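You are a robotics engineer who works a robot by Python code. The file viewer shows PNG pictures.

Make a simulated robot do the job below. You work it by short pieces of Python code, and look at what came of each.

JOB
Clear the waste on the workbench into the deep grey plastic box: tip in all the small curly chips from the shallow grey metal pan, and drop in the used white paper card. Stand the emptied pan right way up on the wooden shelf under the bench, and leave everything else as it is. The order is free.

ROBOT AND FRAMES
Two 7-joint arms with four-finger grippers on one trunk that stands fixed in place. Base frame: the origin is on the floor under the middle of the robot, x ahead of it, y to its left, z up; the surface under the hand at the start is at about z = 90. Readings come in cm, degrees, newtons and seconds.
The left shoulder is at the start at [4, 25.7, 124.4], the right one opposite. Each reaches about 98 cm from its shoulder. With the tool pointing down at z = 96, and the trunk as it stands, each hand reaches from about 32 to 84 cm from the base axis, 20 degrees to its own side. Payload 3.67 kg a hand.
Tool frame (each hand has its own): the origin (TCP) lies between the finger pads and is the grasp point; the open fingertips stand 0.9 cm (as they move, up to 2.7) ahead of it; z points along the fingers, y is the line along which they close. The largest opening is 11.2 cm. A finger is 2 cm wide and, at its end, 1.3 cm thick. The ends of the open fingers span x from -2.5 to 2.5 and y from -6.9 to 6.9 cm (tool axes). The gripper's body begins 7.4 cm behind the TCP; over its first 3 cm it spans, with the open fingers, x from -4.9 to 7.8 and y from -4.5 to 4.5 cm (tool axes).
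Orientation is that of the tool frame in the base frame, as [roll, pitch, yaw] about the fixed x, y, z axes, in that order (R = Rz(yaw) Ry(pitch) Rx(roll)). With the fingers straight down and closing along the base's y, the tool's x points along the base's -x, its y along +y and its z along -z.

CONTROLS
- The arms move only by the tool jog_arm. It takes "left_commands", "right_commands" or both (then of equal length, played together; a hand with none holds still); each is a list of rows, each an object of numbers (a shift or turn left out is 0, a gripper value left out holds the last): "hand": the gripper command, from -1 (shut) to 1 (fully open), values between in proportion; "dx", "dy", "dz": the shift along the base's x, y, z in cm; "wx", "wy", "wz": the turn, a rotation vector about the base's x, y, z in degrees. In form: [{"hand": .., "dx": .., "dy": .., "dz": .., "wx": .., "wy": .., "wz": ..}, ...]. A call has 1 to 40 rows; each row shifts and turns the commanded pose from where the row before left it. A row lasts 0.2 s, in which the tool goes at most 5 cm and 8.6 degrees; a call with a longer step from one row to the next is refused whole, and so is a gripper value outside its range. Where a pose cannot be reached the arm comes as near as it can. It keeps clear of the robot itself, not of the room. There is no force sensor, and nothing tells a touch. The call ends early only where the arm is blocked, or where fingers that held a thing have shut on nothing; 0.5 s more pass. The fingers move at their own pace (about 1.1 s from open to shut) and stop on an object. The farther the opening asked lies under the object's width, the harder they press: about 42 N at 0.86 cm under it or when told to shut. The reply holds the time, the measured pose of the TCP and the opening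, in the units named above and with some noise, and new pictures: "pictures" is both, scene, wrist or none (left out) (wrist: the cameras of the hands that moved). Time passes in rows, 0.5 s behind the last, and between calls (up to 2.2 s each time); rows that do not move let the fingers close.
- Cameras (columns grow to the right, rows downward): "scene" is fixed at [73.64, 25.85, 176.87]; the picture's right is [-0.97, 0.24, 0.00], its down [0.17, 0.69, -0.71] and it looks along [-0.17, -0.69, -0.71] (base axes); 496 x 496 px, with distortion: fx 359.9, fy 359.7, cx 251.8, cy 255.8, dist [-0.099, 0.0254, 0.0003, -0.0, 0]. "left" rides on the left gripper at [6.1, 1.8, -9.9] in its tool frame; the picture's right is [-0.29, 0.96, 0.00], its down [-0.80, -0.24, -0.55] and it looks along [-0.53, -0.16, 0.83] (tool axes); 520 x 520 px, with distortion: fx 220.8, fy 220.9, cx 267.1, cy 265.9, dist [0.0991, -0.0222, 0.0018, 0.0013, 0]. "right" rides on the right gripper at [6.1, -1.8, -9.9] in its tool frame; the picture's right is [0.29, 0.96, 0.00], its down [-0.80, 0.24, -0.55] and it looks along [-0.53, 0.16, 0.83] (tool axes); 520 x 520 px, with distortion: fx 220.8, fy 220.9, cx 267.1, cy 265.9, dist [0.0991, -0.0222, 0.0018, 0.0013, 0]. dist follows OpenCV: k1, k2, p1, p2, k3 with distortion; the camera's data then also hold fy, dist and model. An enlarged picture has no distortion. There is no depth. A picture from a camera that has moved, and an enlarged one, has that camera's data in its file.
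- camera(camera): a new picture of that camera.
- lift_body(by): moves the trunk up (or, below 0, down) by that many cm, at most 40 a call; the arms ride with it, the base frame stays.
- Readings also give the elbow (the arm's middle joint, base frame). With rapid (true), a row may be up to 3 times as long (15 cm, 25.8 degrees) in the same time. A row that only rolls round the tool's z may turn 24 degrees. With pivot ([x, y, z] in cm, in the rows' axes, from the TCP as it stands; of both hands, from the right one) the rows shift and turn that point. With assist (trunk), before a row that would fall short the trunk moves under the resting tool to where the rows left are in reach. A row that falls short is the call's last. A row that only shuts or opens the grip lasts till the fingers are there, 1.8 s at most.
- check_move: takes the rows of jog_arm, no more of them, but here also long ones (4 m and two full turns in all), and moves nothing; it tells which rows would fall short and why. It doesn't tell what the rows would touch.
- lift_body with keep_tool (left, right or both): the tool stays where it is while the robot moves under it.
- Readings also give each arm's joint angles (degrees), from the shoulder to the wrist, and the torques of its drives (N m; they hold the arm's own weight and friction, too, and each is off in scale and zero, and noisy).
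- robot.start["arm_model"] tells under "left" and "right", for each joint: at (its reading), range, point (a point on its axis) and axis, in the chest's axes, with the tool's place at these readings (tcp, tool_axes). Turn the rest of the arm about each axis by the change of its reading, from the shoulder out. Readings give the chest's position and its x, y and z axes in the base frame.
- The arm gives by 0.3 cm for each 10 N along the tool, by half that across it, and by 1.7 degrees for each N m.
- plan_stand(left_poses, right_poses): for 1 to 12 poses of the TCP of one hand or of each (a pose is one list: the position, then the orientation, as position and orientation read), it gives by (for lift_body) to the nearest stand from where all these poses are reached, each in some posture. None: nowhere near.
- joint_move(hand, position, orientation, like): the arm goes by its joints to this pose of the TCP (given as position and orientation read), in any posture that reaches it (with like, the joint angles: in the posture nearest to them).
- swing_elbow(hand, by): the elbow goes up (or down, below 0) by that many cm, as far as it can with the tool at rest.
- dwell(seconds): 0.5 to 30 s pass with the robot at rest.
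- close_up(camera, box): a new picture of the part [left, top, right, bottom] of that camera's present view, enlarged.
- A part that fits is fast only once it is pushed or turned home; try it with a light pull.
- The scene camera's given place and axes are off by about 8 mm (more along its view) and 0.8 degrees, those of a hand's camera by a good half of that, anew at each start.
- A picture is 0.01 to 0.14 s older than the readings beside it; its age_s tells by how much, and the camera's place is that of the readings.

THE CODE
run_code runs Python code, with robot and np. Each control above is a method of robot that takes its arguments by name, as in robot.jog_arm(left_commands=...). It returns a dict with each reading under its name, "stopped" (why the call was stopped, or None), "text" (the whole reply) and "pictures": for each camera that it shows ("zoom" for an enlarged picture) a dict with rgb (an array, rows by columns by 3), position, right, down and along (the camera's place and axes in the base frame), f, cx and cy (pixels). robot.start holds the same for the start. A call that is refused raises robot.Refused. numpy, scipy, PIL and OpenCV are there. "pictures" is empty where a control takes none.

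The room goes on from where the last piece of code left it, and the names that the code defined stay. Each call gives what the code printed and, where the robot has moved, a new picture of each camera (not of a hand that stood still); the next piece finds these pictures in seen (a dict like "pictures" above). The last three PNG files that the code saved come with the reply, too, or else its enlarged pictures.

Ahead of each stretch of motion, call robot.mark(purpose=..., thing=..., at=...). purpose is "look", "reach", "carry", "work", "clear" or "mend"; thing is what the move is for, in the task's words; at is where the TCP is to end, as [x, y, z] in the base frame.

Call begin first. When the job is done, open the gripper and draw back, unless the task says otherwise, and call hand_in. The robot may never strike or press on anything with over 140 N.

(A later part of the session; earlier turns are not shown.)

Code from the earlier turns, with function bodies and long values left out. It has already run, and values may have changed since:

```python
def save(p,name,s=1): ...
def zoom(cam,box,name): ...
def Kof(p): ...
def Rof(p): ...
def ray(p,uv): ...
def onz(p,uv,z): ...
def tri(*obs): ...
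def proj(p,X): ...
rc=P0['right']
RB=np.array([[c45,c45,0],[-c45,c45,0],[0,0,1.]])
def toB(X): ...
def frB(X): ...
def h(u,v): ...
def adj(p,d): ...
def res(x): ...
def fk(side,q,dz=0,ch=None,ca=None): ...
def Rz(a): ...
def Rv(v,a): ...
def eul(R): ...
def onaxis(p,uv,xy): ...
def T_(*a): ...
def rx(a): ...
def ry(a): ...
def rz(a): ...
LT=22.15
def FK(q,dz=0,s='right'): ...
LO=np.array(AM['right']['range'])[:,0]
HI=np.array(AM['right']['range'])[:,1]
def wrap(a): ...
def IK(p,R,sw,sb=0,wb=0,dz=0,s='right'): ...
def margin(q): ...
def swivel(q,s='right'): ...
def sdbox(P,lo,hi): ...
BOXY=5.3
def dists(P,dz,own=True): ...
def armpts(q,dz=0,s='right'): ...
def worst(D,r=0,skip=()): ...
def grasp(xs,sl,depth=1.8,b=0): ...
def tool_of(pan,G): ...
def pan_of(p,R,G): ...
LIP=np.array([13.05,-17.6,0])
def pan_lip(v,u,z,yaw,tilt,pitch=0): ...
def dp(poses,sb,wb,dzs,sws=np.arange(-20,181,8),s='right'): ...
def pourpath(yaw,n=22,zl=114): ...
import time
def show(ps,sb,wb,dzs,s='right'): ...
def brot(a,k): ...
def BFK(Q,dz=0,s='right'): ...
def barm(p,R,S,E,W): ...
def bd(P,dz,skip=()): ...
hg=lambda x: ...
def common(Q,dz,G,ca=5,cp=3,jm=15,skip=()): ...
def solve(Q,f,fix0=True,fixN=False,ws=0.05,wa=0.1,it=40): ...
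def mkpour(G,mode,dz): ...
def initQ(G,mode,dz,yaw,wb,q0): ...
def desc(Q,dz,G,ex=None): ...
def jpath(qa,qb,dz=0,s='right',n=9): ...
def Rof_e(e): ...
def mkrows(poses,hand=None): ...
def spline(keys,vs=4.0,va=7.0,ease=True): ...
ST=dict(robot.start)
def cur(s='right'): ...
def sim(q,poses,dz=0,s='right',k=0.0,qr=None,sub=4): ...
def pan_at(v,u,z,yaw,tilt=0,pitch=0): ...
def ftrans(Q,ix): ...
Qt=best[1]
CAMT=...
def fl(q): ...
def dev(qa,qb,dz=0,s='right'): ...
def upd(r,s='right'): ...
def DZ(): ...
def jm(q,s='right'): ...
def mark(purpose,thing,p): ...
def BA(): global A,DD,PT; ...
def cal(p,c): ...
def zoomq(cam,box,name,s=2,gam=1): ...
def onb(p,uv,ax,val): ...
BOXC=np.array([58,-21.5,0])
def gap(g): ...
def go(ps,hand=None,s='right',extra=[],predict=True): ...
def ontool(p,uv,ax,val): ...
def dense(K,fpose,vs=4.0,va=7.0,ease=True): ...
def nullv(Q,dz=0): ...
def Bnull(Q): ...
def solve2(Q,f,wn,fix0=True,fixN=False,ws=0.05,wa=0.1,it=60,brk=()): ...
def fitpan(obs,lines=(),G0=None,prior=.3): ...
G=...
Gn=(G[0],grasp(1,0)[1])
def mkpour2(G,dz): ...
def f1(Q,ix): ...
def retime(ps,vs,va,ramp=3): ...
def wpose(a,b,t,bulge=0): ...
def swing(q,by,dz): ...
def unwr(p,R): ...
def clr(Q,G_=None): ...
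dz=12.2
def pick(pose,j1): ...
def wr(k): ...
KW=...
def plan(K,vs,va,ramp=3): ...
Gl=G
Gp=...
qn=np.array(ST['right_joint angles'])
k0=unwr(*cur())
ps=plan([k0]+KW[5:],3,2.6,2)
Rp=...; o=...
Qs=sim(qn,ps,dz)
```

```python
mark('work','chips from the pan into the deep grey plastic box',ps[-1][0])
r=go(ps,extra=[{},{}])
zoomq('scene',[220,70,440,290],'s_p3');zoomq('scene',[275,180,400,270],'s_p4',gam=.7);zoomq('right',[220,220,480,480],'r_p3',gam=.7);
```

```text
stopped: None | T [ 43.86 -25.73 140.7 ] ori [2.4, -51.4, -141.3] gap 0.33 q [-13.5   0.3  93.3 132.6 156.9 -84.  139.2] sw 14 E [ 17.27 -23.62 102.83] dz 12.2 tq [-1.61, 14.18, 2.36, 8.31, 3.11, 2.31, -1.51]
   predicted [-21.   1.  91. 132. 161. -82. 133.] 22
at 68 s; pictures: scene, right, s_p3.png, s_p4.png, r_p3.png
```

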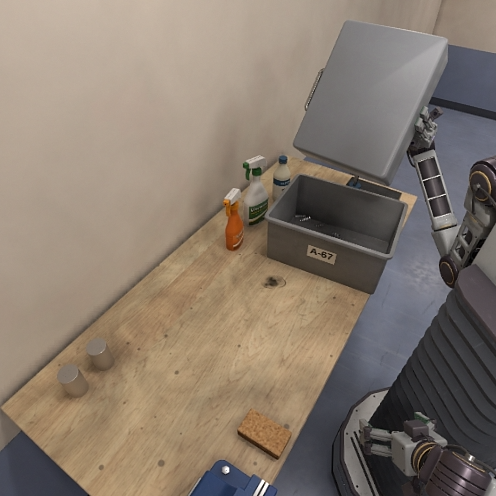

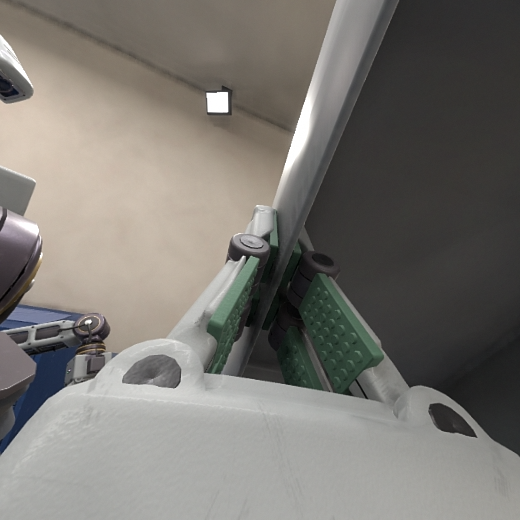

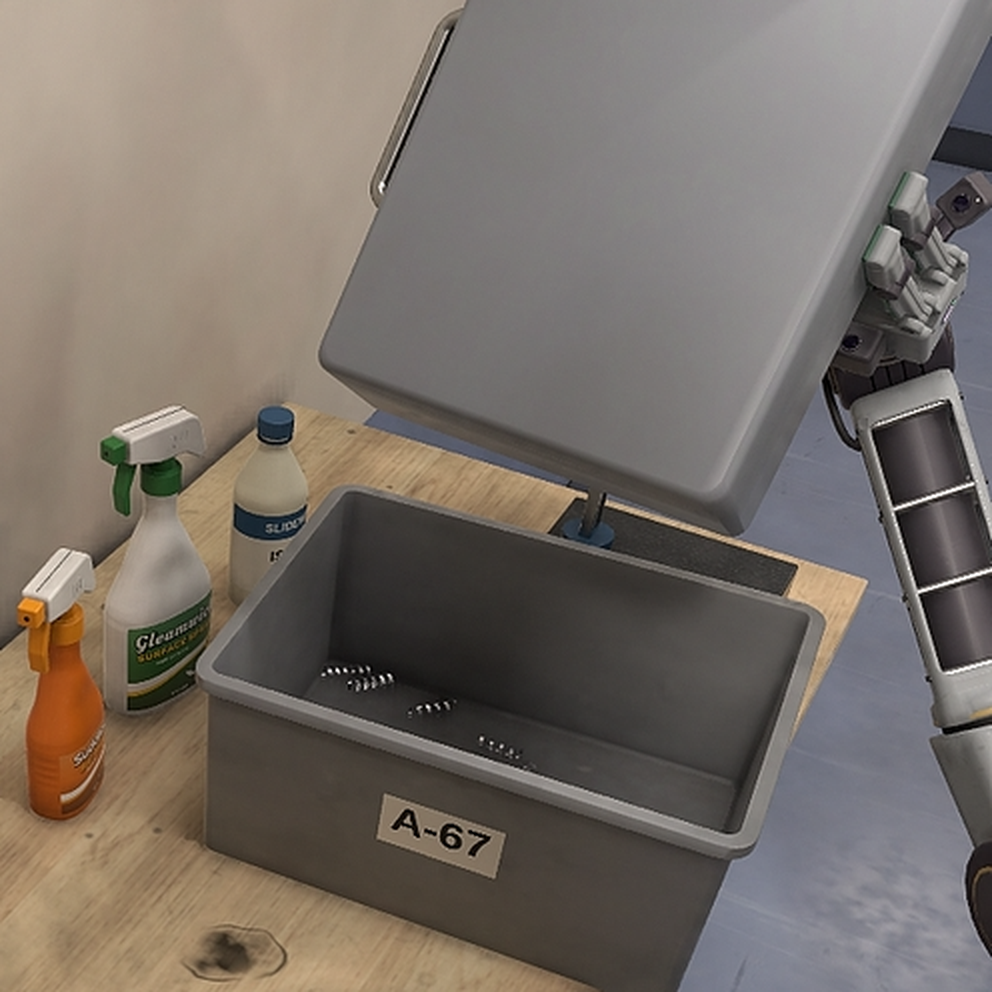

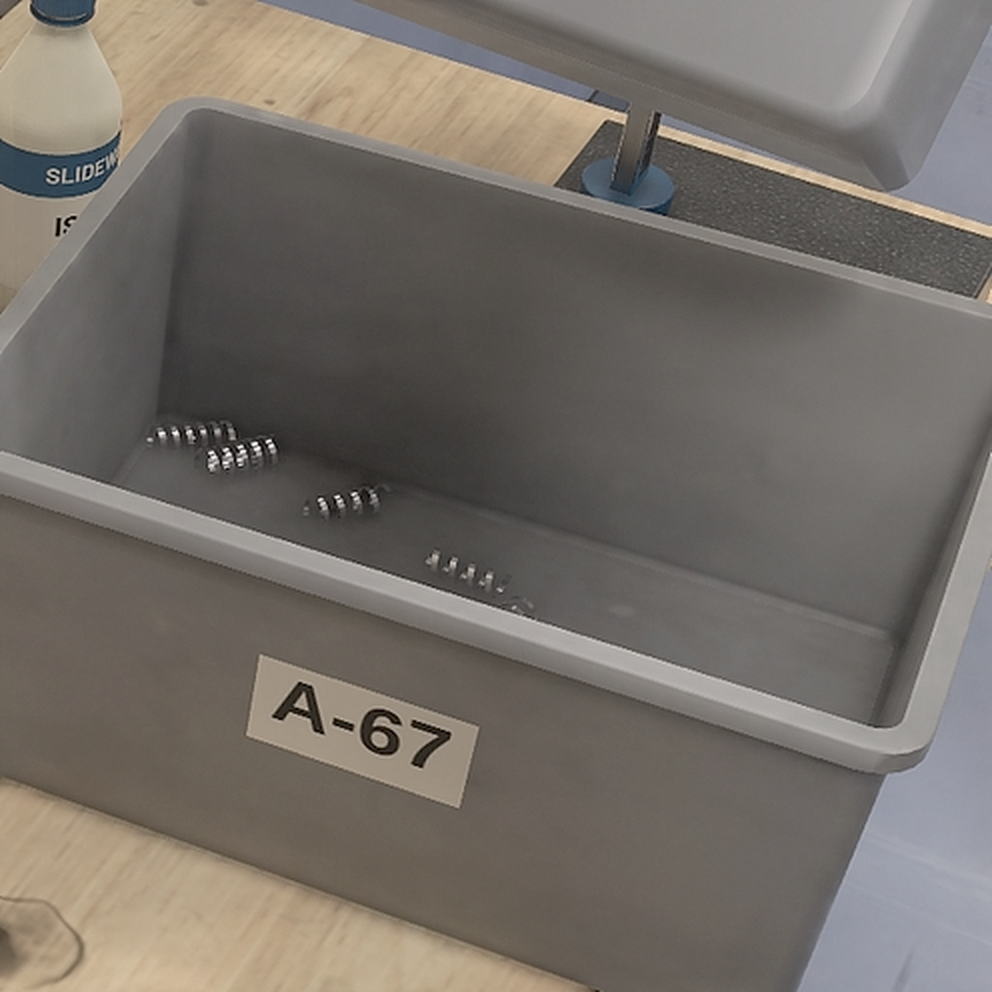

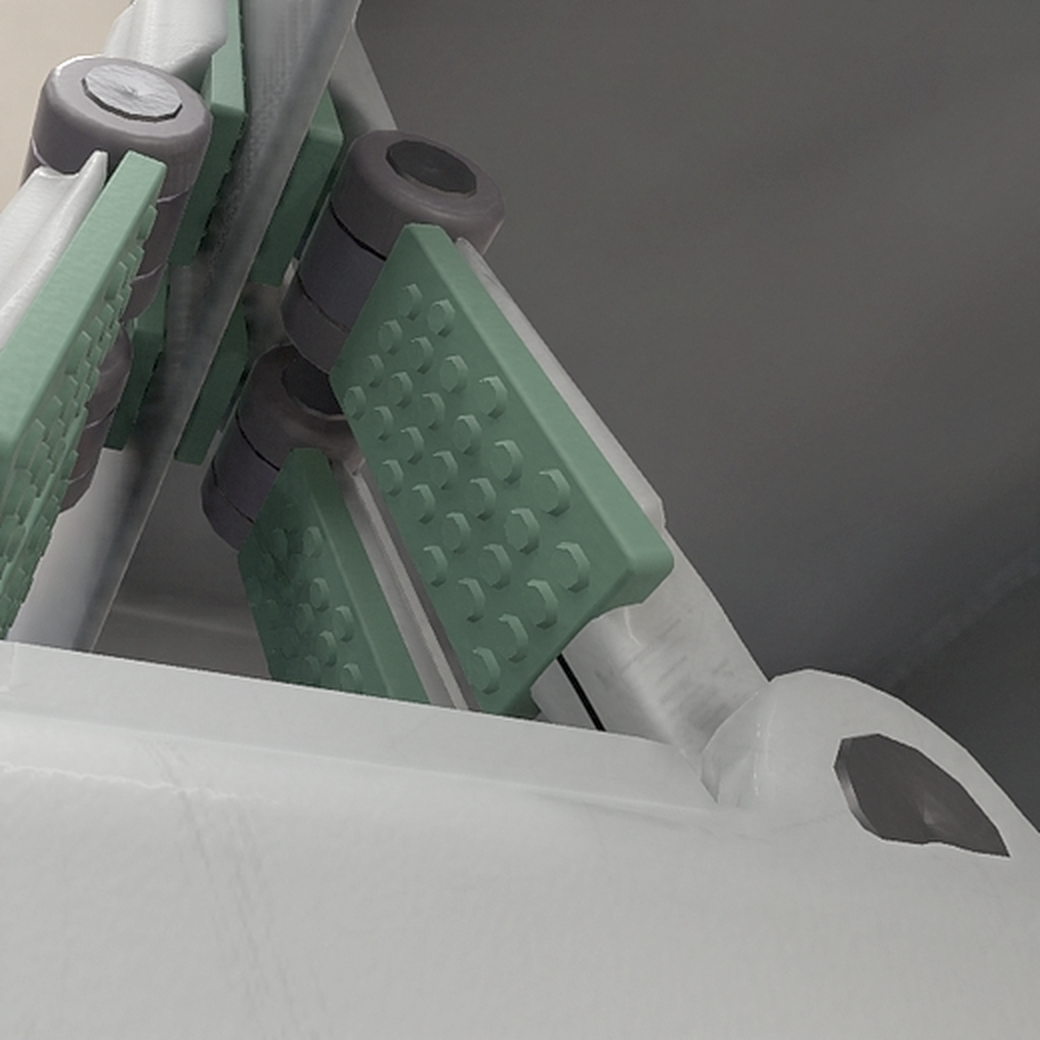

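```python
zoomq('scene',[270,140,430,240],'s_q1');zoomq('scene',[350,180,496,400],'s_q2');
qn=np.array(ST['right_joint angles'])
DZ1,DZ2=12.2,-14
N1,N2=14,16;IV=5
dzs=np.r_[[DZ1]*(N1+1),[DZ2]*N2]
VP=frB(np.array([[43,-12,91],[73,-10,91],[43,-26,91],[74,-24,91]]))
GOAL=tool_of(pan_at(51,5,39.5,0),Gl)
def mktrans(wv):
  def ftrans(Q,ix):
    r,o,Rp,p,R,E,W=common(Q,dzs[ix],Gl,ca=6.5,cp=6,jm=17)
    r.append(Rp[:,:2,2]*np.clip((ix-7)/6,0,1)[:,None]*25)
    c=p+R@CAMT['right'][0];d=np.einsum('nkj,nji->nki',VP[None]-c[:,None],R@CAMT['right'][1]);x=d[...,0]/np.maximum(d[...,2],5);y=d[...,1]/np.maximum(d[...,2],5)
    k=(ix==IV)[:,None]*wv;cb=c@RB
    r+=[hg(y-.4)*30*k,hg(-1.05-x)*30*k,hg(x+.2+.6*np.maximum(y+.15,0))*10*k,(hg(-35-cb[:,1]-(cb[:,2]-108)*.5)*.7)[:,None]*k]
    e=(ix==N1+N2)[:,None];r+=[(p-GOAL[0])*3*e,(R-GOAL[1]).reshape(-1,9)*60*e]
    r=np.concatenate(r,1);ex=[]
    for d in np.linspace(DZ1,DZ2,4)[1:]: ex+=common(Q,d,Gl,ca=7,cp=8)[0][2:4]
    return np.c_[r,np.concatenate(ex,1)*(ix==N1)[:,None]]*(ix>0)[:,None]
  return ftrans
def ikp(v,u,z,yaw,sw): return IK(*tool_of(pan_at(v,u,z,yaw),Gl),sw,0,0,DZ2)
K1=np.r_[[qn],Qt[1:11]];K2=np.array([Qt[10],ikp(12,-62,48,-45,25),ikp(20,-48,43,-10,30),ikp(34,-30,43,0,50),ikp(38,-8,42,0,20),ikp(51,5,39.5,0,10)]);print(K2.round())
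rsm=lambda K,n:np.array([np.interp(np.linspace(0,len(K)-1,n),np.arange(len(K)),K[:,j]) for j in range(7)]).T
Q=np.r_[rsm(K1,N1+1),rsm(K2,N2+1)[1:]];t0=time.time()
for wn in [.1,.5,2]: Q,c=solve2(Q,mktrans(1),wn,ws=.08,wa=.2,it=40);print(c)
QT=Q;desc(QT,dzs,Gl);print(time.time()-t0)
```

```text
[[-32.  18. 127.  51.  15. -84. 103.]
 [-16.  -9. 128.  76.  20. -78.  47.]
 [ -7. -23. 115.  90.  20. -71.  26.]
 [-40. -22.  46. 104.  18. -60.  79.]
 [-37.   6.   3. 103.   5. -64. 135.]
 [ -8.   6.   1.  78.   4. -68. 134.]]
218.34919752574152
381.142395243877
820.7162474165091
0 [-14   0  93 133 157 -84 139] sw 14 E [ 17 -24 102] W [ 42 -43 127] T [ 43 -26 141]  a [ 1.  -0.   0.1] c [ 0.  -0.8 -0.6] (4.4, 'chest') (15.2, 'green')
1 [-22   7 101 127 147 -87 137] sw 21 E [ 17 -30 105] W [ 41 -49 131] T [ 47 -29 139]  a [ 1.  -0.2  0. ] c [-0.2 -0.9 -0.4] (6.4, 'chest') (11.2, 'green')
2 [-30  13 108 124 140 -89 136] sw 25 E [ 16 -36 108] W [ 39 -52 137] T [ 48 -33 139]  a [ 0.9 -0.4  0.1] c [-0.4 -0.9 -0.1] (8.2, 'chest') (11.5, 'gauge2')
3 [-38  19 114 122 133 -91 135] sw 28 E [ 16 -40 112] W [ 38 -54 143] T [ 49 -35 141]  a [ 0.9 -0.5  0.2] c [-0.5 -0.9  0.1] (9.7, 'chest') (6.9, 'gauge2')
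4 [-44  22 119 118 127 -91 135] sw 29 E [ 16 -43 115] W [ 37 -55 147] T [ 51 -39 142]  a [ 0.8 -0.6  0.2] c [-0.6 -0.8  0.2] (10.6, 'chest') (8.0, 'gauge2')
5 [-49  22 123 112 121 -88 136] sw 31 E [ 15 -44 117] W [ 35 -59 148] T [ 52 -46 143]  a [ 0.7 -0.7  0.2] c [-0.7 -0.6  0.2] (10.6, 'chest') (5.2, 'gauge2')
6 [-50  18 122 100 112 -82 139] sw 33 E [ 12 -43 117] W [ 32 -67 142] T [ 52 -60 137]  a [ 0.4 -0.9 -0. ] c [-0.9 -0.4  0.2] (9.4, 'chest') (2.6, 'gauge2')
7 [-50  14 112  83  98 -73 141] sw 41 E [ 10 -42 116] W [ 30 -75 128] T [ 50 -73 119]  a [-0.  -1.  -0.3] c [-0.9 -0.1  0.4] (8.3, 'chest') (6.0, 'gauge')
8 [-52   8 101  66  82 -66 141] sw 54 E [  7 -40 116] W [ 22 -77 113] T [ 36 -80  95]  a [-0.4 -0.9 -0.3] c [-0.6  0.1  0.8] (5.8, 'top') (4.6, 'top')
9 [-51   7  86  56  69 -64 138] sw 67 E [  7 -39 115] W [ 21 -74  99] T [ 26 -74  78]  a [-0.4 -0.9 -0.1] c [-0.3 -0.   1. ] (6.3, 'top') (7.1, 'top')
10 [-50   8  75  53  60 -60 130] sw 75 E [  8 -39 114] W [ 23 -71  93] T [ 23 -71  71]  a [-0.2 -1.  -0. ] c [-0. -0.  1.] (6.6, 'chest') (6.0, 'leg')
11 [-49   8  69  52  57 -55 118] sw 80 E [  8 -39 113] W [ 23 -68  90] T [ 22 -70  68]  a [ 0.1 -1.   0. ] c [0. 0. 1.] (6.4, 'chest') (5.6, 'leg')
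12 [-49   7  67  50  60 -50 104] sw 83 E [  8 -38 113] W [ 21 -67  88] T [ 21 -69  66]  a [ 0.3 -0.9  0. ] c [0. 0. 1.] (6.3, 'chest') (5.0, 'leg')
13 [-49   6  66  46  64 -48  88] sw 86 E [  8 -38 113] W [ 18 -67  87] T [ 17 -69  65]  a [ 0.5 -0.9  0. ] c [0. 0. 1.] (6.1, 'chest') (5.8, 'leg')
14 [-49   8  66  40  69 -47  73] sw 88 E [  9 -39 113] W [ 15 -68  87] T [ 15 -70  65]  a [ 0.6 -0.8 -0. ] c [0. 0. 1.] (6.5, 'chest') (5.6, 'leg')
15 [-49   7  68  36  74 -46  59] sw 89 E [  8 -38  87] W [ 11 -68  60] T [ 11 -69  38]  a [ 0.7 -0.7 -0. ] c [0. 0. 1.] (6.2, 'chest') (5.9, 'leg')
16 [-49   6  68  32  78 -46  45] sw 92 E [  7 -38  87] W [  7 -67  60] T [  7 -68  37]  a [ 0.8 -0.6 -0. ] c [0. 0. 1.] (5.9, 'chest') (5.9, 'leg')
17 [-49   6  67  30  81 -46  32] sw 93 E [  8 -38  87] W [  7 -67  59] T [  7 -68  37]  a [ 0.9 -0.5 -0. ] c [0. 0. 1.] (6.1, 'chest') (5.9, 'leg')
18 [-49   7  67  30  83 -45  23] sw 93 E [  9 -38  87] W [  8 -67  59] T [  9 -68  37]  a [ 0.9 -0.3 -0. ] c [0. 0. 1.] (6.4, 'chest') (6.0, 'leg')
19 [-49   7  64  31  83 -45  18] sw 95 E [  8 -38  87] W [  8 -67  59] T [  8 -67  37]  a [ 1.  -0.2 -0. ] c [0. 0. 1.] (6.3, 'chest') (5.9, 'leg')
20 [-50   7  59  36  79 -46  19] sw 99 E [  8 -38  87] W [ 11 -66  58] T [ 10 -65  36]  a [ 1.  -0.1 -0.1] c [ 0.1 -0.   1. ] (6.1, 'chest') (4.9, 'leg')
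21 [-50  13  52  50  74 -48  27] sw 93 E [ 11 -40  87] W [ 27 -64  60] T [ 27 -64  37]  a [ 1.   0.2 -0. ] c [ 0. -0.  1.] (7.9, 'chest') (-1.7, 'leg')
22 [-47  18  44  69  63 -46  35] sw 83 E [ 14 -40  86] W [ 43 -53  61] T [ 47 -52  40]  a [0.8 0.5 0.1] c [-0.1 -0.   1. ] (4.5, 'apron') (3.5, 'leg')
23 [-49  15  37  83  54 -48  45] sw 82 E [ 12 -40  87] W [ 43 -44  62] T [ 46 -42  40]  a [0.8 0.6 0.1] c [-0.1 -0.1  1. ] (4.2, 'apron') (4.3, 'dust')
24 [-44  15  22  95  42 -58  55] sw 68 E [ 13 -38  84] W [ 44 -27  61] T [ 43 -23  39]  a [0.6 0.8 0.1] c [ 0.1 -0.1  1. ] (4.8, 'apron') (2.7, 'dust')
25 [-39  13  17  97  30 -62  69] sw 54 E [ 14 -35  82] W [ 44 -20  61] T [ 43 -18  39]  a [ 0.7  0.7 -0. ] c [ 0.1 -0.1  1. ] (4.8, 'apron') (5.3, 'dusth')
26 [-34  11  13  96  22 -64  78] sw 41 E [ 15 -33  80] W [ 45 -14  61] T [ 44 -13  39]  a [ 0.7  0.7 -0. ] c [ 0.1 -0.   1. ] (5.2, 'apron') (5.6, 'shelf')
27 [-30  11   9  95  17 -65  84] sw 33 E [ 16 -30  79] W [ 45 -10  60] T [45 -9 38]  a [ 0.7  0.7 -0. ] c [ 0. -0.  1.] (5.4, 'apron') (5.7, 'shelf')
28 [-25  10   7  92  14 -66  90] sw 27 E [ 17 -28  78] W [46 -7 60] T [47 -6 38]  a [ 0.8  0.6 -0. ] c [ 0. -0.  1.] (5.5, 'apron') (5.7, 'shelf')
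29 [-18   7   8  87   9 -67 101] sw 19 E [ 19 -24  76] W [49 -3 60] T [50 -3 37]  a [ 0.9  0.4 -0. ] c [0. 0. 1.] (4.4, 'apron') (5.8, 'shelf')
30 [ -8   0  10  79   0 -69 124] sw 3 E [ 20 -17  75] W [51  4 59] T [52  4 37]  a [ 1.  0. -0.] c [ 0. -0.  1.] (1.9, 'trunk') (5.6, 'shelf')
8.447453498840332
at 68 s; pictures: s_q1.png, s_q2.png
```

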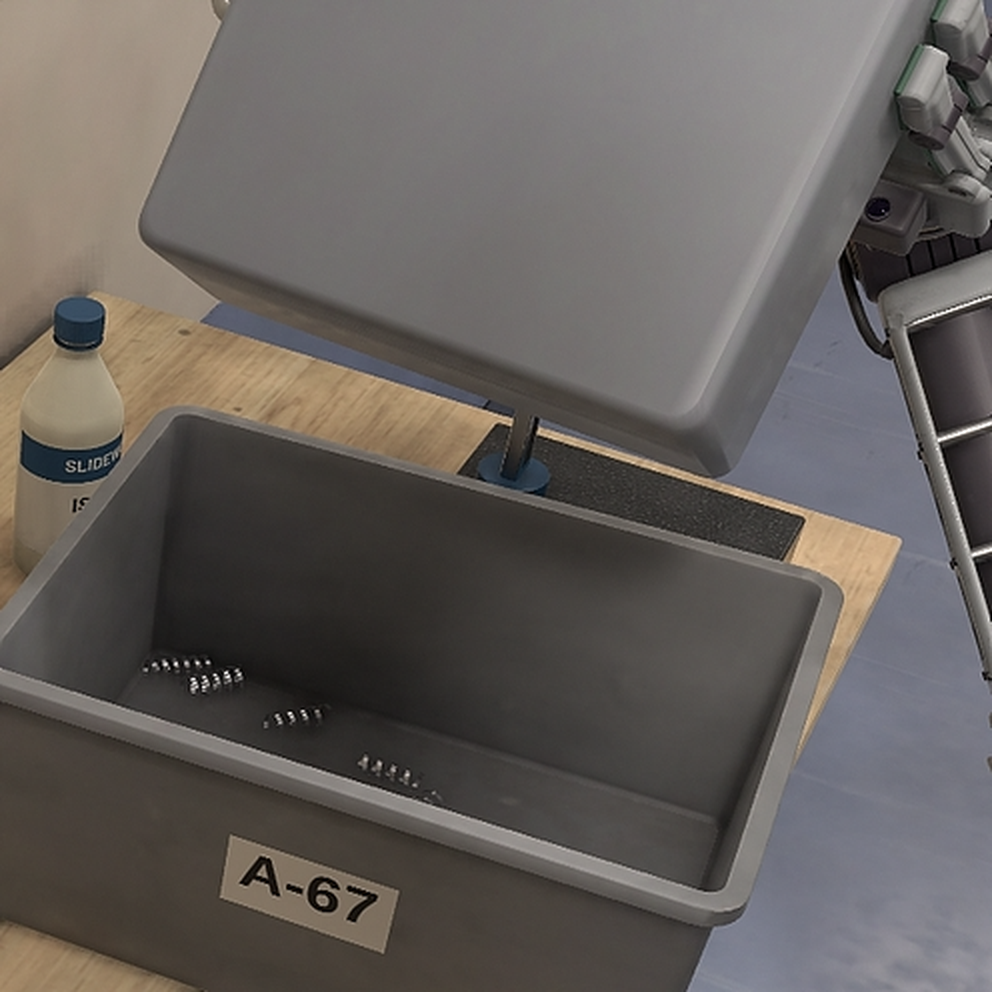

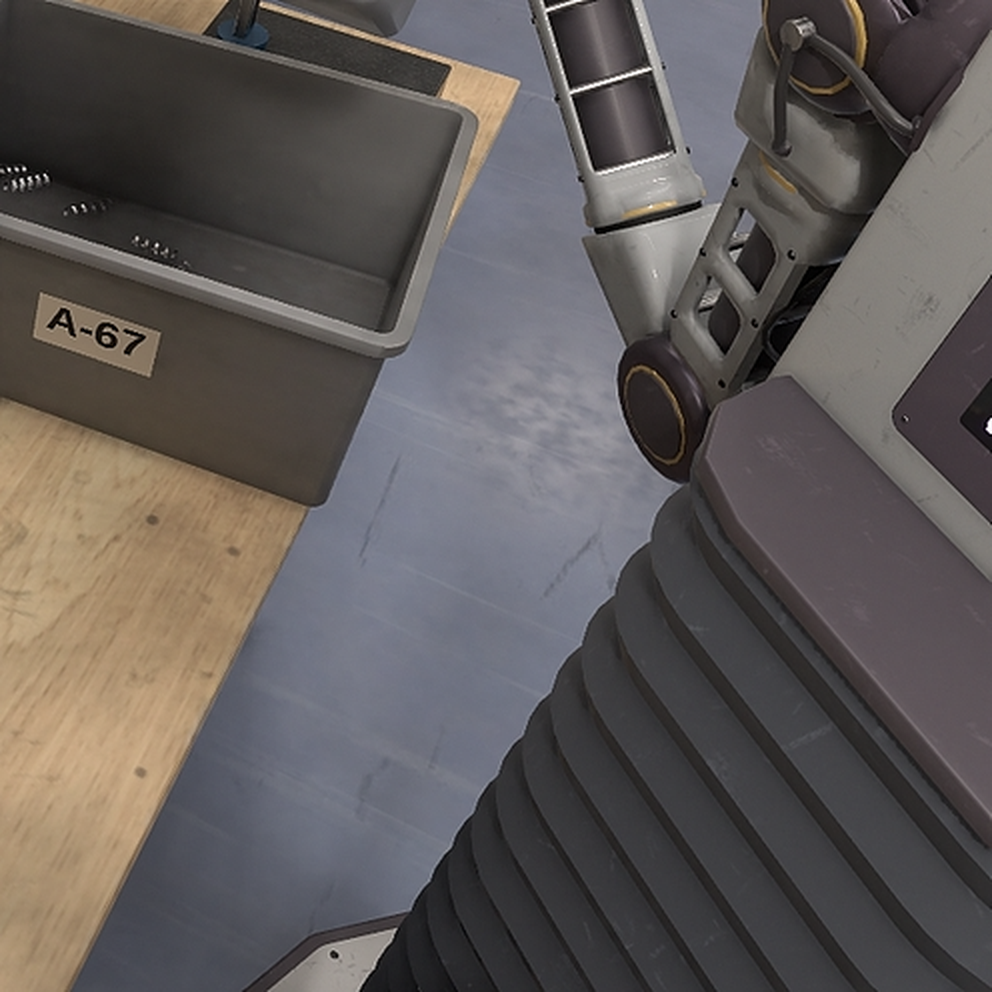

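```python
EDG=[np.linspace(a,b,n) for a,b,n in [([44.8,-65.5,25],[44.8,-65.5,86],13),([44.8,-71.5,25],[44.8,-71.5,86],13),([51,-65.5,25],[51,-65.5,50],6),([39.4,-75,86],[39.4,-30,86],7),([39.4,-75,90],[39.4,-30,90],7),([39.4,-75,90],[70,-75,90],5),
  ([62,-61,120.5],[62,-54,120.5],2),([66,-61,120.5],[66,-54,120.5],2),([60,-63,115],[60,-53,115],2),([50,-58,112],[50,-52,112],2),([43,-66,96],[43,-48,96],3),([74.7,-18.7,30],[74.7,-31,29],3),([62,-30.7,29],[62,-52,26],4)]]
OP=frB(np.concatenate(EDG))
def pand(o,Rp): return sdbox(np.einsum('nji,nkj->nki',Rp,OP[None]-o[:,None]),[-.4,-18,-10.1],[26.6,18,0])
N1,N2=24,20;IV=8
dzs=np.r_[[DZ1]*(N1+1),[DZ2]*N2]
COR=np.array([[0,-17.6,-10],[0,17.6,-10],[26.1,-17.6,-10]])
def mktrans(wv):
  def ftrans(Q,ix):
    r,o,Rp,p,R,E,W=common(Q,dzs[ix],Gl,ca=6,cp=5.5,jm=18)
    r.append(hg(np.where(ix<=N1,9,7)[:,None]-(OP[:,2]<31)*2-pand(o,Rp))*2)
    r.append(Rp[:,:2,2]*np.clip((ix-12)/10,0,1)[:,None]*50)
    c=p+R@CAMT['right'][0];d=np.einsum('nkj,nji->nki',VP[None]-c[:,None],R@CAMT['right'][1]);x=d[...,0]/np.maximum(d[...,2],5);y=d[...,1]/np.maximum(d[...,2],5)
    k=(ix==IV)[:,None]*wv;cb=c@RB
    r+=[hg(y-.45)*30*k,hg(-1.05-x)*30*k,hg(x+.1)*20*k,(hg(-35-cb[:,1]-(cb[:,2]-108)*.55)*.7)[:,None]*k]
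    e=(ix==N1+N2)[:,None];C=(o[:,None]+np.einsum('nij,kj->nki',Rp,COR))@RB
    r+=[hg(49.5-C[:,:2,0])*4*e,hg(-12-C[:,2:,1])*4*e,(p[:,2:]-37)*e,(Rp[:,:,0]@RB)[:,1:2]*30*e]
    r=np.concatenate(r,1);ex=[]
    for d in np.linspace(DZ1,DZ2,4)[1:]: ex+=common(Q,d,Gl,ca=6,cp=8)[0][2:4]
    return np.c_[r,np.concatenate(ex,1)*(ix==N1)[:,None]]*(ix>0)[:,None]
  return ftrans
OUT=[]
for wv in [0,1.5]:
    Q=np.r_[rsm(QT[:15],N1+1),rsm(np.r_[QT[[14,16]],[[-45,15,55,60,60,-50,50],[-45,14,40,85,50,-50,70],[-42,13,22,97,35,-60,95]],QT[-1:]+[-5,8,-8,0,5,0,5]],N2+1)[1:]]
    for wn in [.5,2,4]: Q,c=solve2(Q,mktrans(wv),wn,ws=.12,wa=.4,it=50)
    print(wv,c);OUT.append(Q)
desc(OUT[1],dzs,Gl)
```

```text
0 8193.629229264356
1.5 5700.4527566201505
0 [-14   0  93 133 157 -84 139] sw 14 E [ 17 -24 102] W [ 42 -43 127] T [ 43 -26 141]  a [ 1.  -0.   0.1] c [ 0.  -0.8 -0.6] (4.4, 'chest') (15.2, 'green')
1 [-18   4 104 127 148 -82 134] sw 17 E [ 17 -27 104] W [ 38 -50 128] T [ 46 -33 140]  a [ 0.9 -0.4  0.1] c [-0.3 -0.8 -0.5] (5.3, 'chest') (13.4, 'white')
2 [-22   6 114 124 144 -82 129] sw 18 E [ 16 -30 105] W [ 33 -54 131] T [ 45 -38 141]  a [ 0.8 -0.6  0.2] c [-0.5 -0.8 -0.4] (6.0, 'chest') (7.7, 'gauge2')
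3 [-26   8 122 122 141 -84 126] sw 18 E [ 15 -33 107] W [ 29 -57 135] T [ 43 -41 142]  a [ 0.7 -0.7  0.3] c [-0.6 -0.7 -0.3] (6.6, 'chest') (8.7, 'gauge2')
4 [-31  10 126 120 140 -88 124] sw 20 E [ 13 -35 108] W [ 27 -58 138] T [ 42 -43 143]  a [ 0.7 -0.7  0.3] c [-0.6 -0.7 -0.2] (6.9, 'chest') (10.6, 'gauge2')
5 [-37  11 129 117 139 -92 123] sw 22 E [ 12 -37 111] W [ 26 -60 141] T [ 41 -44 143]  a [ 0.7 -0.6  0.4] c [-0.7 -0.8 -0.1] (7.3, 'chest') (11.1, 'gauge2')
6 [-42  13 129 113 139 -96 123] sw 24 E [ 12 -40 113] W [ 26 -62 143] T [ 41 -45 143]  a [ 0.7 -0.6  0.3] c [-0.6 -0.8  0. ] (8.0, 'chest') (9.8, 'gauge2')
7 [-46  16 129 107 138 -97 124] sw 26 E [ 12 -42 115] W [ 27 -64 145] T [ 42 -48 144]  a [ 0.7 -0.6  0.3] c [-0.6 -0.8  0.1] (8.7, 'chest') (8.9, 'gauge2')
8 [-49  18 130  99 136 -94 126] sw 27 E [ 12 -43 117] W [ 27 -69 144] T [ 44 -54 145]  a [ 0.7 -0.7  0.2] c [-0.7 -0.7 -0. ] (9.4, 'chest') (8.8, 'gauge2')
9 [-49  20 130  85 133 -84 128] sw 26 E [ 13 -44 117] W [ 26 -75 139] T [ 45 -65 144]  a [ 0.5 -0.9 -0. ] c [-0.9 -0.5 -0.2] (9.9, 'chest') (7.6, 'gauge2')
10 [-49  21 125  71 126 -72 131] sw 29 E [ 14 -44 117] W [ 25 -80 130] T [ 47 -78 134]  a [ 0.2 -0.9 -0.3] c [-1.  -0.1 -0.2] (10.2, 'chest') (7.6, 'gauge2')
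11 [-49  19 116  56 116 -61 133] sw 37 E [ 13 -43 117] W [ 23 -82 117] T [ 45 -87 115]  a [-0.2 -0.8 -0.6] c [-1.   0.2  0.1] (9.8, 'chest') (9.1, 'top')
12 [-49  14 103  42 102 -53 134] sw 52 E [ 11 -42 115] W [ 17 -80 103] T [ 34 -86  90]  a [-0.6 -0.6 -0.5] c [-0.8  0.3  0.6] (8.6, 'chest') (9.7, 'top')
13 [-48  12  90  33  90 -49 135] sw 67 E [ 11 -40 114] W [ 13 -75  93] T [ 22 -79  74]  a [-0.7 -0.6 -0.3] c [-0.5  0.2  0.9] (7.8, 'chest') (19.3, 'top')
14 [-46  10  79  28  79 -46 133] sw 78 E [ 10 -39 113] W [ 11 -70  87] T [ 14 -72  66]  a [-0.7 -0.7 -0.1] c [-0.2  0.1  1. ] (7.3, 'chest') (22.4, 'leg')
15 [-44  10  71  28  71 -44 130] sw 84 E [ 11 -38 111] W [ 12 -66  83] T [ 12 -68  61]  a [-0.5 -0.8 -0. ] c [-0.  0.  1.] (7.1, 'chest') (19.3, 'leg')
16 [-41   9  65  29  67 -41 126] sw 86 E [ 12 -37 110] W [ 15 -63  80] T [ 14 -64  58]  a [-0.3 -0.9  0. ] c [0. 0. 1.] (6.9, 'chest') (14.8, 'leg')
17 [-39   9  62  31  65 -38 120] sw 86 E [ 12 -35 109] W [ 17 -60  78] T [ 17 -62  56]  a [-0.1 -1.   0. ] c [0. 0. 1.] (6.7, 'chest') (11.4, 'leg')
18 [-38   7  61  32  65 -36 112] sw 87 E [ 12 -35 108] W [ 18 -58  76] T [ 17 -60  54]  a [ 0. -1.  0.] c [0. 0. 1.] (6.3, 'chest') (10.2, 'leg')
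19 [-37   6  60  32  66 -35 104] sw 88 E [ 12 -34 108] W [ 16 -57  76] T [ 16 -58  54]  a [ 0.1 -1.   0. ] c [0. 0. 1.] (6.0, 'chest') (9.5, 'leg')
20 [-38   6  61  31  69 -34  95] sw 90 E [ 11 -34 108] W [ 15 -57  76] T [ 15 -58  53]  a [ 0.2 -1.   0. ] c [0. 0. 1.] (5.8, 'chest') (9.5, 'leg')
21 [-38   5  62  29  72 -34  87] sw 91 E [ 11 -34 108] W [ 13 -57  76] T [ 13 -59  54]  a [ 0.3 -1.   0. ] c [0. 0. 1.] (5.7, 'chest') (9.4, 'leg')
22 [-38   6  63  27  74 -34  78] sw 91 E [ 11 -34 108] W [ 11 -58  76] T [ 12 -59  54]  a [ 0.4 -0.9  0. ] c [0. 0. 1.] (5.8, 'chest') (9.4, 'leg')
23 [-39   6  64  25  77 -35  70] sw 91 E [ 11 -34 109] W [ 10 -59  77] T [ 10 -60  55]  a [ 0.4 -0.9  0. ] c [0. 0. 1.] (5.9, 'chest') (9.5, 'leg')
24 [-39   6  66  23  79 -36  64] sw 91 E [ 11 -35 109] W [  8 -59  77] T [  9 -60  55]  a [ 0.5 -0.9 -0. ] c [ 0. -0.  1.] (6.0, 'chest') (9.9, 'leg')
25 [-40   6  67  22  81 -37  58] sw 92 E [ 10 -35  83] W [  7 -60  52] T [  7 -61  30]  a [ 0.5 -0.9 -0. ] c [ 0. -0.  1.] (6.0, 'chest') (10.8, 'leg')
26 [-42   6  68  22  83 -38  54] sw 92 E [ 10 -36  84] W [  5 -61  53] T [  6 -62  31]  a [ 0.5 -0.9  0. ] c [-0.  0.  1.] (5.9, 'chest') (11.7, 'leg')
27 [-44   5  68  24  83 -40  52] sw 93 E [  9 -36  84] W [  4 -62  55] T [  5 -63  32]  a [ 0.6 -0.8  0. ] c [-0.  0.  1.] (5.6, 'chest') (11.8, 'leg')
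28 [-46   3  67  29  81 -41  52] sw 95 E [  7 -36  85] W [  5 -63  56] T [  5 -64  34]  a [ 0.6 -0.8 -0. ] c [0. 0. 1.] (5.2, 'chest') (10.2, 'leg')
29 [-50   2  62  38  76 -43  54] sw 97 E [  6 -37  87] W [  8 -64  58] T [  7 -65  36]  a [ 0.7 -0.7 -0.1] c [ 0.1 -0.   1. ] (4.8, 'chest') (6.2, 'leg')
30 [-52   9  56  55  67 -47  61] sw 92 E [  8 -39  88] W [ 24 -64  61] T [ 25 -65  39]  a [ 0.9 -0.4 -0. ] c [0. 0. 1.] (6.6, 'chest') (-1.7, 'leg')
31 [-55   6  50  69  57 -49  72] sw 93 E [  6 -39  89] W [ 28 -59  62] T [ 28 -60  40]  a [ 1.  -0.3 -0.1] c [0.1 0.  1. ] (5.8, 'chest') (-1.0, 'leg')
32 [-49   7  40  89  44 -53  80] sw 76 E [  8 -37  86] W [ 41 -42  62] T [ 43 -41  40]  a [1.  0.1 0. ] c [-0. -0.  1.] (5.2, 'apron') (4.2, 'dust')
33 [-48   6  33  97  33 -56  84] sw 70 E [  8 -36  85] W [ 41 -34  63] T [ 43 -33  41]  a [1.  0.2 0. ] c [-0. -0.  1.] (4.4, 'apron') (5.0, 'dust')
34 [-48   6  27 102  26 -58  84] sw 66 E [  7 -36  85] W [ 40 -28  63] T [ 41 -28  41]  a [ 0.9  0.4 -0. ] c [-0.  0.  1.] (4.8, 'apron') (4.5, 'dusth')
35 [-48   6  22 105  22 -58  82] sw 61 E [  8 -36  85] W [ 39 -24  63] T [ 41 -23  41]  a [0.8 0.5 0. ] c [-0.  0.  1.] (4.8, 'apron') (4.9, 'dusth')
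36 [-47   8  18 105  20 -58  80] sw 57 E [  9 -36  84] W [ 39 -21  63] T [ 41 -20  41]  a [0.8 0.6 0. ] c [-0. -0.  1.] (5.0, 'apron') (5.0, 'dusth')
37 [-45   9  16 103  20 -59  78] sw 54 E [ 10 -36  84] W [ 40 -19  62] T [ 41 -19  40]  a [0.7 0.7 0. ] c [-0. -0.  1.] (5.8, 'apron') (5.1, 'dusth')
38 [-41  11  15 101  20 -60  78] sw 51 E [ 12 -35  82] W [ 41 -18  61] T [ 42 -17  39]  a [ 0.7  0.7 -0. ] c [ 0. -0.  1.] (5.9, 'apron') (4.7, 'dusth')
39 [-38  11  14  98  20 -61  78] sw 46 E [ 13 -34  81] W [ 43 -17  61] T [ 44 -16  39]  a [0.7 0.7 0. ] c [ 0. -0.  1.] (5.6, 'apron') (4.4, 'dusth')
40 [-33  11  13  95  19 -62  80] sw 40 E [ 15 -32  80] W [ 45 -14  60] T [ 46 -13  38]  a [ 0.7  0.7 -0. ] c [ 0. -0.  1.] (5.6, 'apron') (4.6, 'dusth')
41 [-28  10  11  92  16 -63  83] sw 33 E [ 16 -30  79] W [ 46 -11  59] T [ 47 -11  37]  a [ 0.8  0.7 -0. ] c [ 0. -0.  1.] (5.8, 'apron') (5.5, 'dusth')
42 [-23   9  10  89  13 -65  88] sw 26 E [ 18 -27  77] W [48 -8 59] T [49 -7 37]  a [ 0.8  0.6 -0. ] c [ 0. -0.  1.] (5.2, 'apron') (5.4, 'shelf')
43 [-17   6  11  84   9 -66  95] sw 18 E [ 19 -23  76] W [50 -4 59] T [51 -4 37]  a [0.9 0.5 0. ] c [-0. -0.  1.] (4.5, 'apron') (5.3, 'dusth')
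44 [-10   3  14  79   6 -67 107] sw 9 E [ 21 -19  75] W [53 -1 59] T [54  0 37]  a [1.  0.2 0. ] c [ 0. -0.  1.] (3.7, 'trunk') (4.6, 'dusth')
at 68 s; pictures: none, as the robot has not moved
```

```python
QU=OUT[1][:16]
def camat(p,R):
    Rc=R@CAMT['right'][1];return dict(position=p+R@CAMT['right'][0],right=Rc[:,0],down=Rc[:,1],along=Rc[:,2],f=220.8,cx=267.1,cy=265.9,dist=rc['dist'])
for i in [6,7,8,9]: print(i,proj(camat(*FK(QU[i],DZ1)[:2]),VP).round().tolist())
def sim2(q,poses,dz):
    out=[q.copy()]
    for ps_ in poses[1:]:
        q=sim(q,[None,ps_],dz)[-1];n=Bnull(q[None])[0]
        g=hg(18-(q-LO))-hg(18-(HI-q));g[1]+=hg(0-q[1])*5
        q=sim(q+n*(n@g)*.2,[None,ps_],dz)[-1];out.append(q)
    return np.array(out)
PAND=np.array([[a,b,c] for a in np.linspace(-.3,26.4,12) for b in np.linspace(-17.9,17.9,16) for c in(0,-5,-10.1) if c<-10 or a<0 or a>26 or abs(b)>17]+[[29.8,b,-3] for b in(-6,0,6)])
def desc2(Q,dz,G):
    for i,q in enumerate(Q):
        p,R,S,E,W,_=FK(q,dz);o,Rp=pan_of(p,R,G);P,r,_,_=armpts(q,dz)
        print(q.round().astype(int),'E',toB(E).round().astype(int),'T',toB(p).round().astype(int),'a',toB(Rp[:,0]).round(1),round(np.degrees(np.arccos(min(1,Rp[2,2])))),worst(dists(P,dz),r),worst(dists(P,dz,False),r),worst(dists(o+PAND@Rp.T,dz)))
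pk=lambda k:tool_of(pan_at(*k),Gl)
K3=[(13,-68,52,-75),(14,-60,46,-45),(18,-48,43,-15),(28,-37,42,0),(38,-22,42,4),(44,-4,40,4),(51,6,38,0)]
ps3=retime(dense(K3,pk,.5,1),4,6)
for sw in [40,65,85]:
    q=IK(*ps3[0],sw,0,0,DZ2);Q3=sim2(q,ps3,DZ2);print(sw,len(ps3));desc2(Q3[::4],DZ2,Gl);desc2(Q3[-1:],DZ2,Gl)
```

```text
6 [[39.0, 312.0], [173.0, 289.0], [51.0, 374.0], [193.0, 324.0]]
7 [[48.0, 304.0], [176.0, 280.0], [62.0, 360.0], [196.0, 313.0]]
8 [[16.0, 327.0], [154.0, 287.0], [37.0, 380.0], [179.0, 316.0]]
9 [[-84.0, 428.0], [94.0, 333.0], [-41.0, 476.0], [132.0, 352.0]]
40 33
[-31  -7 113  72  31 -77  88] E [  6 -28  81] T [ 13 -67  49] a [ 0.3 -1.   0. ] 0 (-0.2, 'trunk') (17.9, 'box') (11.9, 'leg')
[-27 -10 113  73  30 -74  74] E [  7 -25  80] T [ 13 -64  46] a [ 0.5 -0.9  0. ] 0 (-1.8, 'trunk') (17.7, 'box') (6.8, 'leg')
[-20 -16 114  78  28 -72  53] E [  7 -20  78] T [ 14 -58  43] a [ 0.8 -0.7 -0. ] 0 (-5.5, 'trunk') (17.3, 'box') (1.5, 'leg')
[ -9 -21 118  87  21 -71  32] E [  9 -13  77] T [ 16 -50  41] a [ 0.9 -0.4  0. ] 0 (-9.0, 'trunk') (16.0, 'box') (2.3, 'leg')
[ 15 -19 133  96   4 -71   8] E [19 -4 77] T [ 23 -41  39] a [ 1.  -0.1  0. ] 0 (-7.9, 'trunk') (10.4, 'box') (4.0, 'leg')
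[ 42 -13 144 102 -13 -62  -5] E [31  4 83] T [ 33 -30  39] a [ 1.  0. -0.] 0 (-0.6, 'trunk') (1.6, 'top') (3.3, 'dust')
[ 59 -19 147 102 -23 -46   1] E [34 11 90] T [ 40 -16  39] a [1.  0.1 0. ] 0 (-1.3, 'top') (-1.3, 'top') (2.6, 'dust')
[ 65 -22 147  88 -41 -30  23] E [33 13 94] T [45 -1 36] a [ 1.   0.1 -0. ] 1 (-1.2, 'top') (-1.2, 'top') (0.9, 'dusth')
[ 66 -19 147  73 -67 -21  52] E [35 13 94] T [51  6 35] a [1. 0. 0.] 0 (-3.5, 'top') (-3.5, 'top') (3.7, 'shelf')
[ 66 -19 147  73 -67 -21  52] E [35 13 94] T [51  6 35] a [1. 0. 0.] 0 (-3.5, 'top') (-3.5, 'top') (3.7, 'shelf')
65 33
[-46 -10  91  72  49 -68  99] E [  1 -31  86] T [ 13 -67  49] a [ 0.3 -1.   0. ] 0 (0.1, 'trunk') (20.9, 'box') (11.9, 'leg')
[-45 -13  87  73  49 -64  87] E [  0 -29  86] T [ 13 -64  46] a [ 0.5 -0.9  0. ] 0 (-1.7, 'trunk') (21.1, 'box') (6.8, 'leg')
[-47 -18  77  78  50 -57  72] E [ -2 -27  86] T [ 14 -58  43] a [ 0.8 -0.7 -0. ] 0 (-4.3, 'trunk') (22.1, 'box') (1.5, 'leg')
[-54 -20  59  87  50 -49  67] E [ -5 -27  89] T [ 16 -50  41] a [ 0.9 -0.4  0. ] 0 (-3.6, 'trunk') (23.4, 'box') (2.3, 'leg')
[-61 -12  37  96  40 -42  80] E [ -3 -32  91] T [ 23 -41  39] a [ 1.  -0.1  0. ] 0 (0.1, 'chest') (18.9, 'apron') (4.0, 'leg')
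[-54  -4  27 102  24 -50  98] E [  1 -34  87] T [ 33 -30  39] a [ 1.  0. -0.] 0 (2.2, 'chest') (11.3, 'apron') (3.3, 'dust')
[-40  -2  18 102  10 -61 112] E [  7 -30  81] T [ 40 -16  39] a [1.  0.1 0. ] 0 (1.3, 'trunk') (7.5, 'apron') (2.6, 'dust')
[-20  -1   9  89   0 -66 123] E [ 14 -22  76] T [45 -1 37] a [1.  0.1 0. ] 0 (0.9, 'trunk') (7.5, 'apron') (1.1, 'dusth')
[ -5  -1   7  73  -2 -66 129] E [ 21 -15  75] T [51  6 35] a [ 1. -0. -0.] 0 (1.2, 'trunk') (5.8, 'apron') (3.7, 'shelf')
[ -5  -1   7  73  -2 -66 129] E [ 21 -15  75] T [51  6 35] a [ 1. -0. -0.] 0 (1.2, 'trunk') (5.8, 'apron') (3.7, 'shelf')
85 33
[-58  -8  73  72  63 -59 106] E [ -1 -35  91] T [ 13 -67  49] a [ 0.3 -1.   0. ] 0 (1.7, 'chest') (22.2, 'box') (11.9, 'leg')
[-58 -10  68  73  63 -54  95] E [ -2 -34  91] T [ 13 -64  46] a [ 0.5 -0.9  0. ] 0 (1.2, 'chest') (22.4, 'box') (6.8, 'leg')
[-61 -12  56  78  63 -46  82] E [ -3 -33  92] T [ 14 -58  43] a [ 0.8 -0.7  0. ] 0 (0.4, 'chest') (23.1, 'box') (1.5, 'leg')
[-66 -11  42  87  57 -38  78] E [ -4 -34  94] T [ 16 -50  41] a [ 0.9 -0.4 -0. ] 0 (0.7, 'chest') (23.5, 'box') (2.3, 'leg')
[-65  -6  32  96  41 -39  87] E [ -2 -35  93] T [ 23 -41  39] a [ 1.  -0.1  0. ] 0 (1.8, 'chest') (18.9, 'apron') (4.0, 'leg')
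[-55  -2  26 102  24 -50 100] E [  2 -35  88] T [ 33 -30  39] a [1. 0. 0.] 0 (2.7, 'chest') (11.3, 'apron') (3.3, 'dust')
[-40  -1  18 102  10 -61 112] E [  7 -30  81] T [ 40 -16  39] a [1.  0.1 0. ] 0 (1.5, 'trunk') (7.5, 'apron') (2.6, 'dust')
[-20  -1   9  89   0 -66 123] E [ 14 -22  76] T [45 -1 37] a [1.  0.1 0. ] 0 (0.9, 'trunk') (7.5, 'apron') (1.1, 'dusth')
[ -5  -1   7  73  -2 -66 129] E [ 21 -15  75] T [51  6 35] a [ 1.  0. -0.] 0 (1.2, 'trunk') (5.8, 'apron') (3.7, 'shelf')
[ -5  -1   7  73  -2 -66 129] E [ 21 -15  75] T [51  6 35] a [ 1.  0. -0.] 0 (1.2, 'trunk') (5.8, 'apron') (3.7, 'shelf')
at 68 s; pictures: none, as the robot has not moved
```

```python
def ikq(v,u,z,yaw,sw,dz_): return IK(*tool_of(pan_at(v,u,z,yaw),Gl),sw,0,0,dz_)
N1,N2=22,18;IV=6
dzs=np.r_[[DZ1]*(N1+1),[DZ2]*N2]
qa=ikq(15,-80,85,70,50,DZ1);qb=ikq(19,-66,69,80,70,DZ1);print(qa,qb)
K2=np.array([qb]+[ikq(*k,DZ2) for k in [(27,-57,44,70,70),(38,-46,44,55,65),(42,-30,44,40,55),(47,-12,42,28,35),(55,2,40,10,12)]])
OUT2=[]
for wv,mid in [(1.5,[-48,18,120,80,95,-80,70]),(1.5,[-48,18,120,80,70,-70,60]),(0,[-48,18,120,80,70,-70,60])]:
    Q=np.r_[rsm(QU[:8],IV+1),rsm(np.array([QU[7],mid,qa]),13)[1:],np.linspace(qa,qb,5)[1:],rsm(K2,N2+1)[1:]]
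    for wn in [.3,1,3]: Q,c=solve2(Q,mktrans(wv),wn,ws=.12,wa=.4,it=60)
    print(wv,c);OUT2.append((c,Q))
QF=min(OUT2[:2],key=lambda r:r[0])[1];desc2(QF[:N1+1],DZ1,Gl);print();desc2(QF[N1:],DZ2,Gl);print(proj(camat(*FK(QF[IV],DZ1)[:2]),VP).round().tolist())
```

```text
[-51.52  17.73 107.66  33.1   47.25 -77.04 -63.68] [-43.71   4.07  80.03  48.33  56.58 -60.36 -58.4 ]
1.5 718.677819637805
1.5 718.0068841791918
0 632.8293433056117
[-14   0  93 133 157 -84 139] E [ 17 -24 102] T [ 43 -26 141] a [ 1.  -0.   0.1] 129 (4.4, 'chest') (5.2, 'box') (14.8, 'green')
[-22   5 106 127 148 -86 135] E [ 16 -29 105] T [ 45 -32 140] a [ 0.9 -0.4  0.1] 114 (5.8, 'chest') (10.2, 'box') (12.9, 'green')
[-29  11 117 123 143 -89 132] E [ 15 -35 108] T [ 44 -37 142] a [ 0.8 -0.5  0.2] 101 (7.5, 'chest') (15.1, 'box') (8.5, 'gauge2')
[-37  18 124 120 140 -92 129] E [ 16 -40 112] T [ 44 -39 145] a [ 0.8 -0.5  0.4] 91 (9.3, 'chest') (17.0, 'box') (12.1, 'gauge2')
[-43  26 127 116 140 -96 126] E [ 17 -44 116] T [ 44 -38 148] a [ 0.8 -0.4  0.4] 83 (11.4, 'chest') (16.5, 'box') (16.1, 'gauge2')
[-48  34 126 111 141 -98 124] E [ 21 -46 119] T [ 47 -37 150] a [ 0.8 -0.2  0.5] 79 (13.5, 'chest') (15.8, 'box') (17.7, 'gauge2')
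[-50  41 121 103 142 -98 123] E [ 25 -47 122] T [ 52 -36 152] a [ 0.9 -0.2  0.4] 80 (14.9, 'box') (14.9, 'box') (17.9, 'gauge2')
[-49  47 114  91 144 -91 123] E [ 28 -47 123] T [ 60 -39 153] a [ 0.9 -0.3  0.3] 92 (13.5, 'box') (13.5, 'box') (13.0, 'wall')
[-48  50 107  76 142 -81 122] E [ 30 -47 124] T [ 70 -47 149] a [ 0.9 -0.5  0.1] 102 (12.5, 'box') (12.5, 'box') (5.1, 'wall')
[-47  49 100  59 136 -68 119] E [ 30 -47 123] T [ 78 -60 137] a [ 0.6 -0.8 -0.2] 101 (7.2, 'gauge2') (7.2, 'gauge2') (5.0, 'wall')
[-48  45  94  44 127 -55 111] E [ 28 -46 121] T [ 75 -75 118] a [ 0.2 -1.  -0.3] 85 (5.9, 'gauge2') (5.9, 'gauge2') (7.6, 'gauge2')
[-49  35  86  31 118 -45 101] E [ 23 -46 119] T [ 57 -85  94] a [-0.2 -1.  -0.1] 60 (5.9, 'top') (5.9, 'top') (7.3, 'top')
[-49  24  77  22 109 -40  89] E [ 17 -44 116] T [ 32 -84  76] a [-0.3 -1.   0.1] 35 (5.5, 'top') (5.5, 'top') (9.9, 'top')
[-48  16  69  20 102 -38  74] E [ 13 -41 114] T [ 16 -77  67] a [ 0.  -1.   0.2] 17 (9.0, 'chest') (17.5, 'top') (11.5, 'leg')
[-47  11  63  20  97 -38  58] E [ 11 -39 112] T [  8 -70  62] a [ 0.4 -0.9  0.1] 6 (7.4, 'chest') (21.0, 'box') (15.9, 'leg')
[-46   8  60  21  94 -39  41] E [ 10 -38 112] T [  5 -66  60] a [ 0.7 -0.7  0. ] 1 (6.6, 'chest') (21.4, 'box') (9.2, 'leg')
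[-46   7  59  22  94 -40  23] E [  9 -37 111] T [  5 -64  59] a [ 0.9 -0.5 -0. ] 1 (6.2, 'chest') (21.6, 'box') (9.2, 'leg')
[-46   6  59  23  94 -41   5] E [  9 -37 111] T [  5 -63  59] a [ 1.  -0.2 -0. ] 1 (6.0, 'chest') (21.7, 'box') (9.4, 'leg')
[-47   6  59  24  94 -42 -12] E [  8 -37 112] T [  4 -63  60] a [ 1.   0.1 -0. ] 1 (5.8, 'chest') (22.0, 'box') (9.5, 'leg')
[-48   6  59  25  94 -43 -29] E [  8 -37 112] T [  4 -63  60] a [ 0.9  0.4 -0. ] 1 (5.8, 'chest') (22.3, 'box') (8.6, 'leg')
[-48   8  57  27  92 -44 -45] E [  9 -38 112] T [  8 -64  61] a [ 0.7  0.7 -0. ] 1 (6.5, 'chest') (21.9, 'box') (9.0, 'leg')
[-48  12  54  29  90 -45 -58] E [ 11 -39 113] T [ 13 -66  61] a [ 0.4  0.9 -0. ] 0 (7.5, 'chest') (20.5, 'top') (10.2, 'apron')
[-49  14  52  32  87 -46 -68] E [ 12 -40 113] T [ 17 -66  62] a [ 0.1  1.  -0. ] 1 (8.2, 'chest') (16.0, 'top') (9.1, 'leg')

[-49  14  52  32  87 -46 -68] E [ 12 -40  87] T [ 17 -66  36] a [ 0.1  1.  -0. ] 1 (8.2, 'chest') (15.7, 'box') (7.4, 'base')
[-49  15  49  36  85 -46 -73] E [ 12 -40  87] T [ 20 -65  35] a [-0.1  1.   0. ] 0 (8.4, 'chest') (15.5, 'box') (7.0, 'leg')
[-49  16  46  40  83 -46 -74] E [ 13 -41  87] T [ 24 -64  35] a [-0.2  1.   0. ] 1 (8.8, 'chest') (14.4, 'leg') (5.0, 'shelf')
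[-49  19  44  44  81 -47 -68] E [ 14 -41  87] T [ 29 -63  36] a [-0.3  1.   0. ] 1 (9.0, 'leg') (9.0, 'leg') (5.0, 'shelf')
[-49  20  43  49  78 -47 -58] E [ 15 -41  88] T [ 33 -61  36] a [-0.2  1.   0. ] 1 (6.2, 'leg') (6.2, 'leg') (5.3, 'shelf')
[-50  19  42  54  75 -47 -43] E [ 14 -41  88] T [ 34 -59  36] a [-0.1  1.   0. ] 1 (5.6, 'leg') (5.6, 'leg') (5.2, 'shelf')
[-51  18  41  60  72 -47 -26] E [ 13 -41  88] T [ 35 -56  37] a [0.1 1.  0. ] 1 (5.6, 'leg') (5.6, 'leg') (4.9, 'dust')
[-51  19  42  68  68 -49  -6] E [ 13 -42  88] T [ 42 -53  39] a [0.3 0.9 0.1] 4 (4.8, 'leg') (4.8, 'leg') (4.3, 'dust')
[-51  17  43  73  63 -50  14] E [ 12 -41  88] T [ 43 -51  40] a [0.6 0.8 0. ] 3 (5.2, 'apron') (5.2, 'apron') (4.7, 'dust')
[-50  14  42  79  56 -51  31] E [ 11 -40  87] T [ 43 -48  40] a [0.7 0.7 0. ] 3 (5.0, 'apron') (5.0, 'apron') (4.7, 'dust')
[-50  10  41  85  49 -53  43] E [ 10 -39  86] T [ 43 -44  41] a [0.8 0.6 0. ] 2 (4.9, 'apron') (4.9, 'apron') (4.8, 'dust')
[-49   8  38  92  41 -54  51] E [  8 -37  86] T [ 43 -39  41] a [0.8 0.6 0. ] 1 (4.8, 'apron') (4.8, 'apron') (4.5, 'dusth')
[-48   7  32  98  34 -56  53] E [  8 -36  85] T [ 43 -32  41] a [0.7 0.7 0. ] 2 (4.5, 'apron') (4.5, 'apron') (4.6, 'dusth')
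[-46   7  26 100  29 -58  54] E [  9 -36  84] T [ 42 -25  40] a [0.6 0.8 0. ] 1 (4.8, 'apron') (4.8, 'apron') (4.3, 'dusth')
[-42   8  20 100  24 -61  55] E [ 10 -34  82] T [ 42 -20  39] a [ 0.5  0.8 -0. ] 1 (5.6, 'chest') (5.6, 'apron') (5.0, 'dust')
[-35   8  18  96  21 -63  59] E [ 13 -32  80] T [ 45 -16  39] a [ 0.5  0.8 -0. ] 1 (5.2, 'apron') (5.2, 'apron') (5.2, 'base')
[-26   7  17  90  16 -65  66] E [ 16 -28  78] T [ 48 -12  37] a [ 0.6  0.8 -0. ] 1 (5.2, 'apron') (5.2, 'apron') (5.3, 'dusth')
[-15   5  17  83  10 -66  78] E [ 19 -23  76] T [53 -6 37] a [0.8 0.6 0. ] 0 (4.0, 'apron') (4.0, 'apron') (3.7, 'dusth')
[ -3   1  21  73   4 -67  96] E [ 23 -16  75] T [58 -1 37] a [1.  0.3 0. ] 2 (2.3, 'apron') (2.3, 'apron') (3.7, 'dusth')
[[49.0, 311.0], [181.0, 323.0], [13.0, 379.0], [179.0, 371.0]]
at 68 s; pictures: none, as the robot has not moved
```

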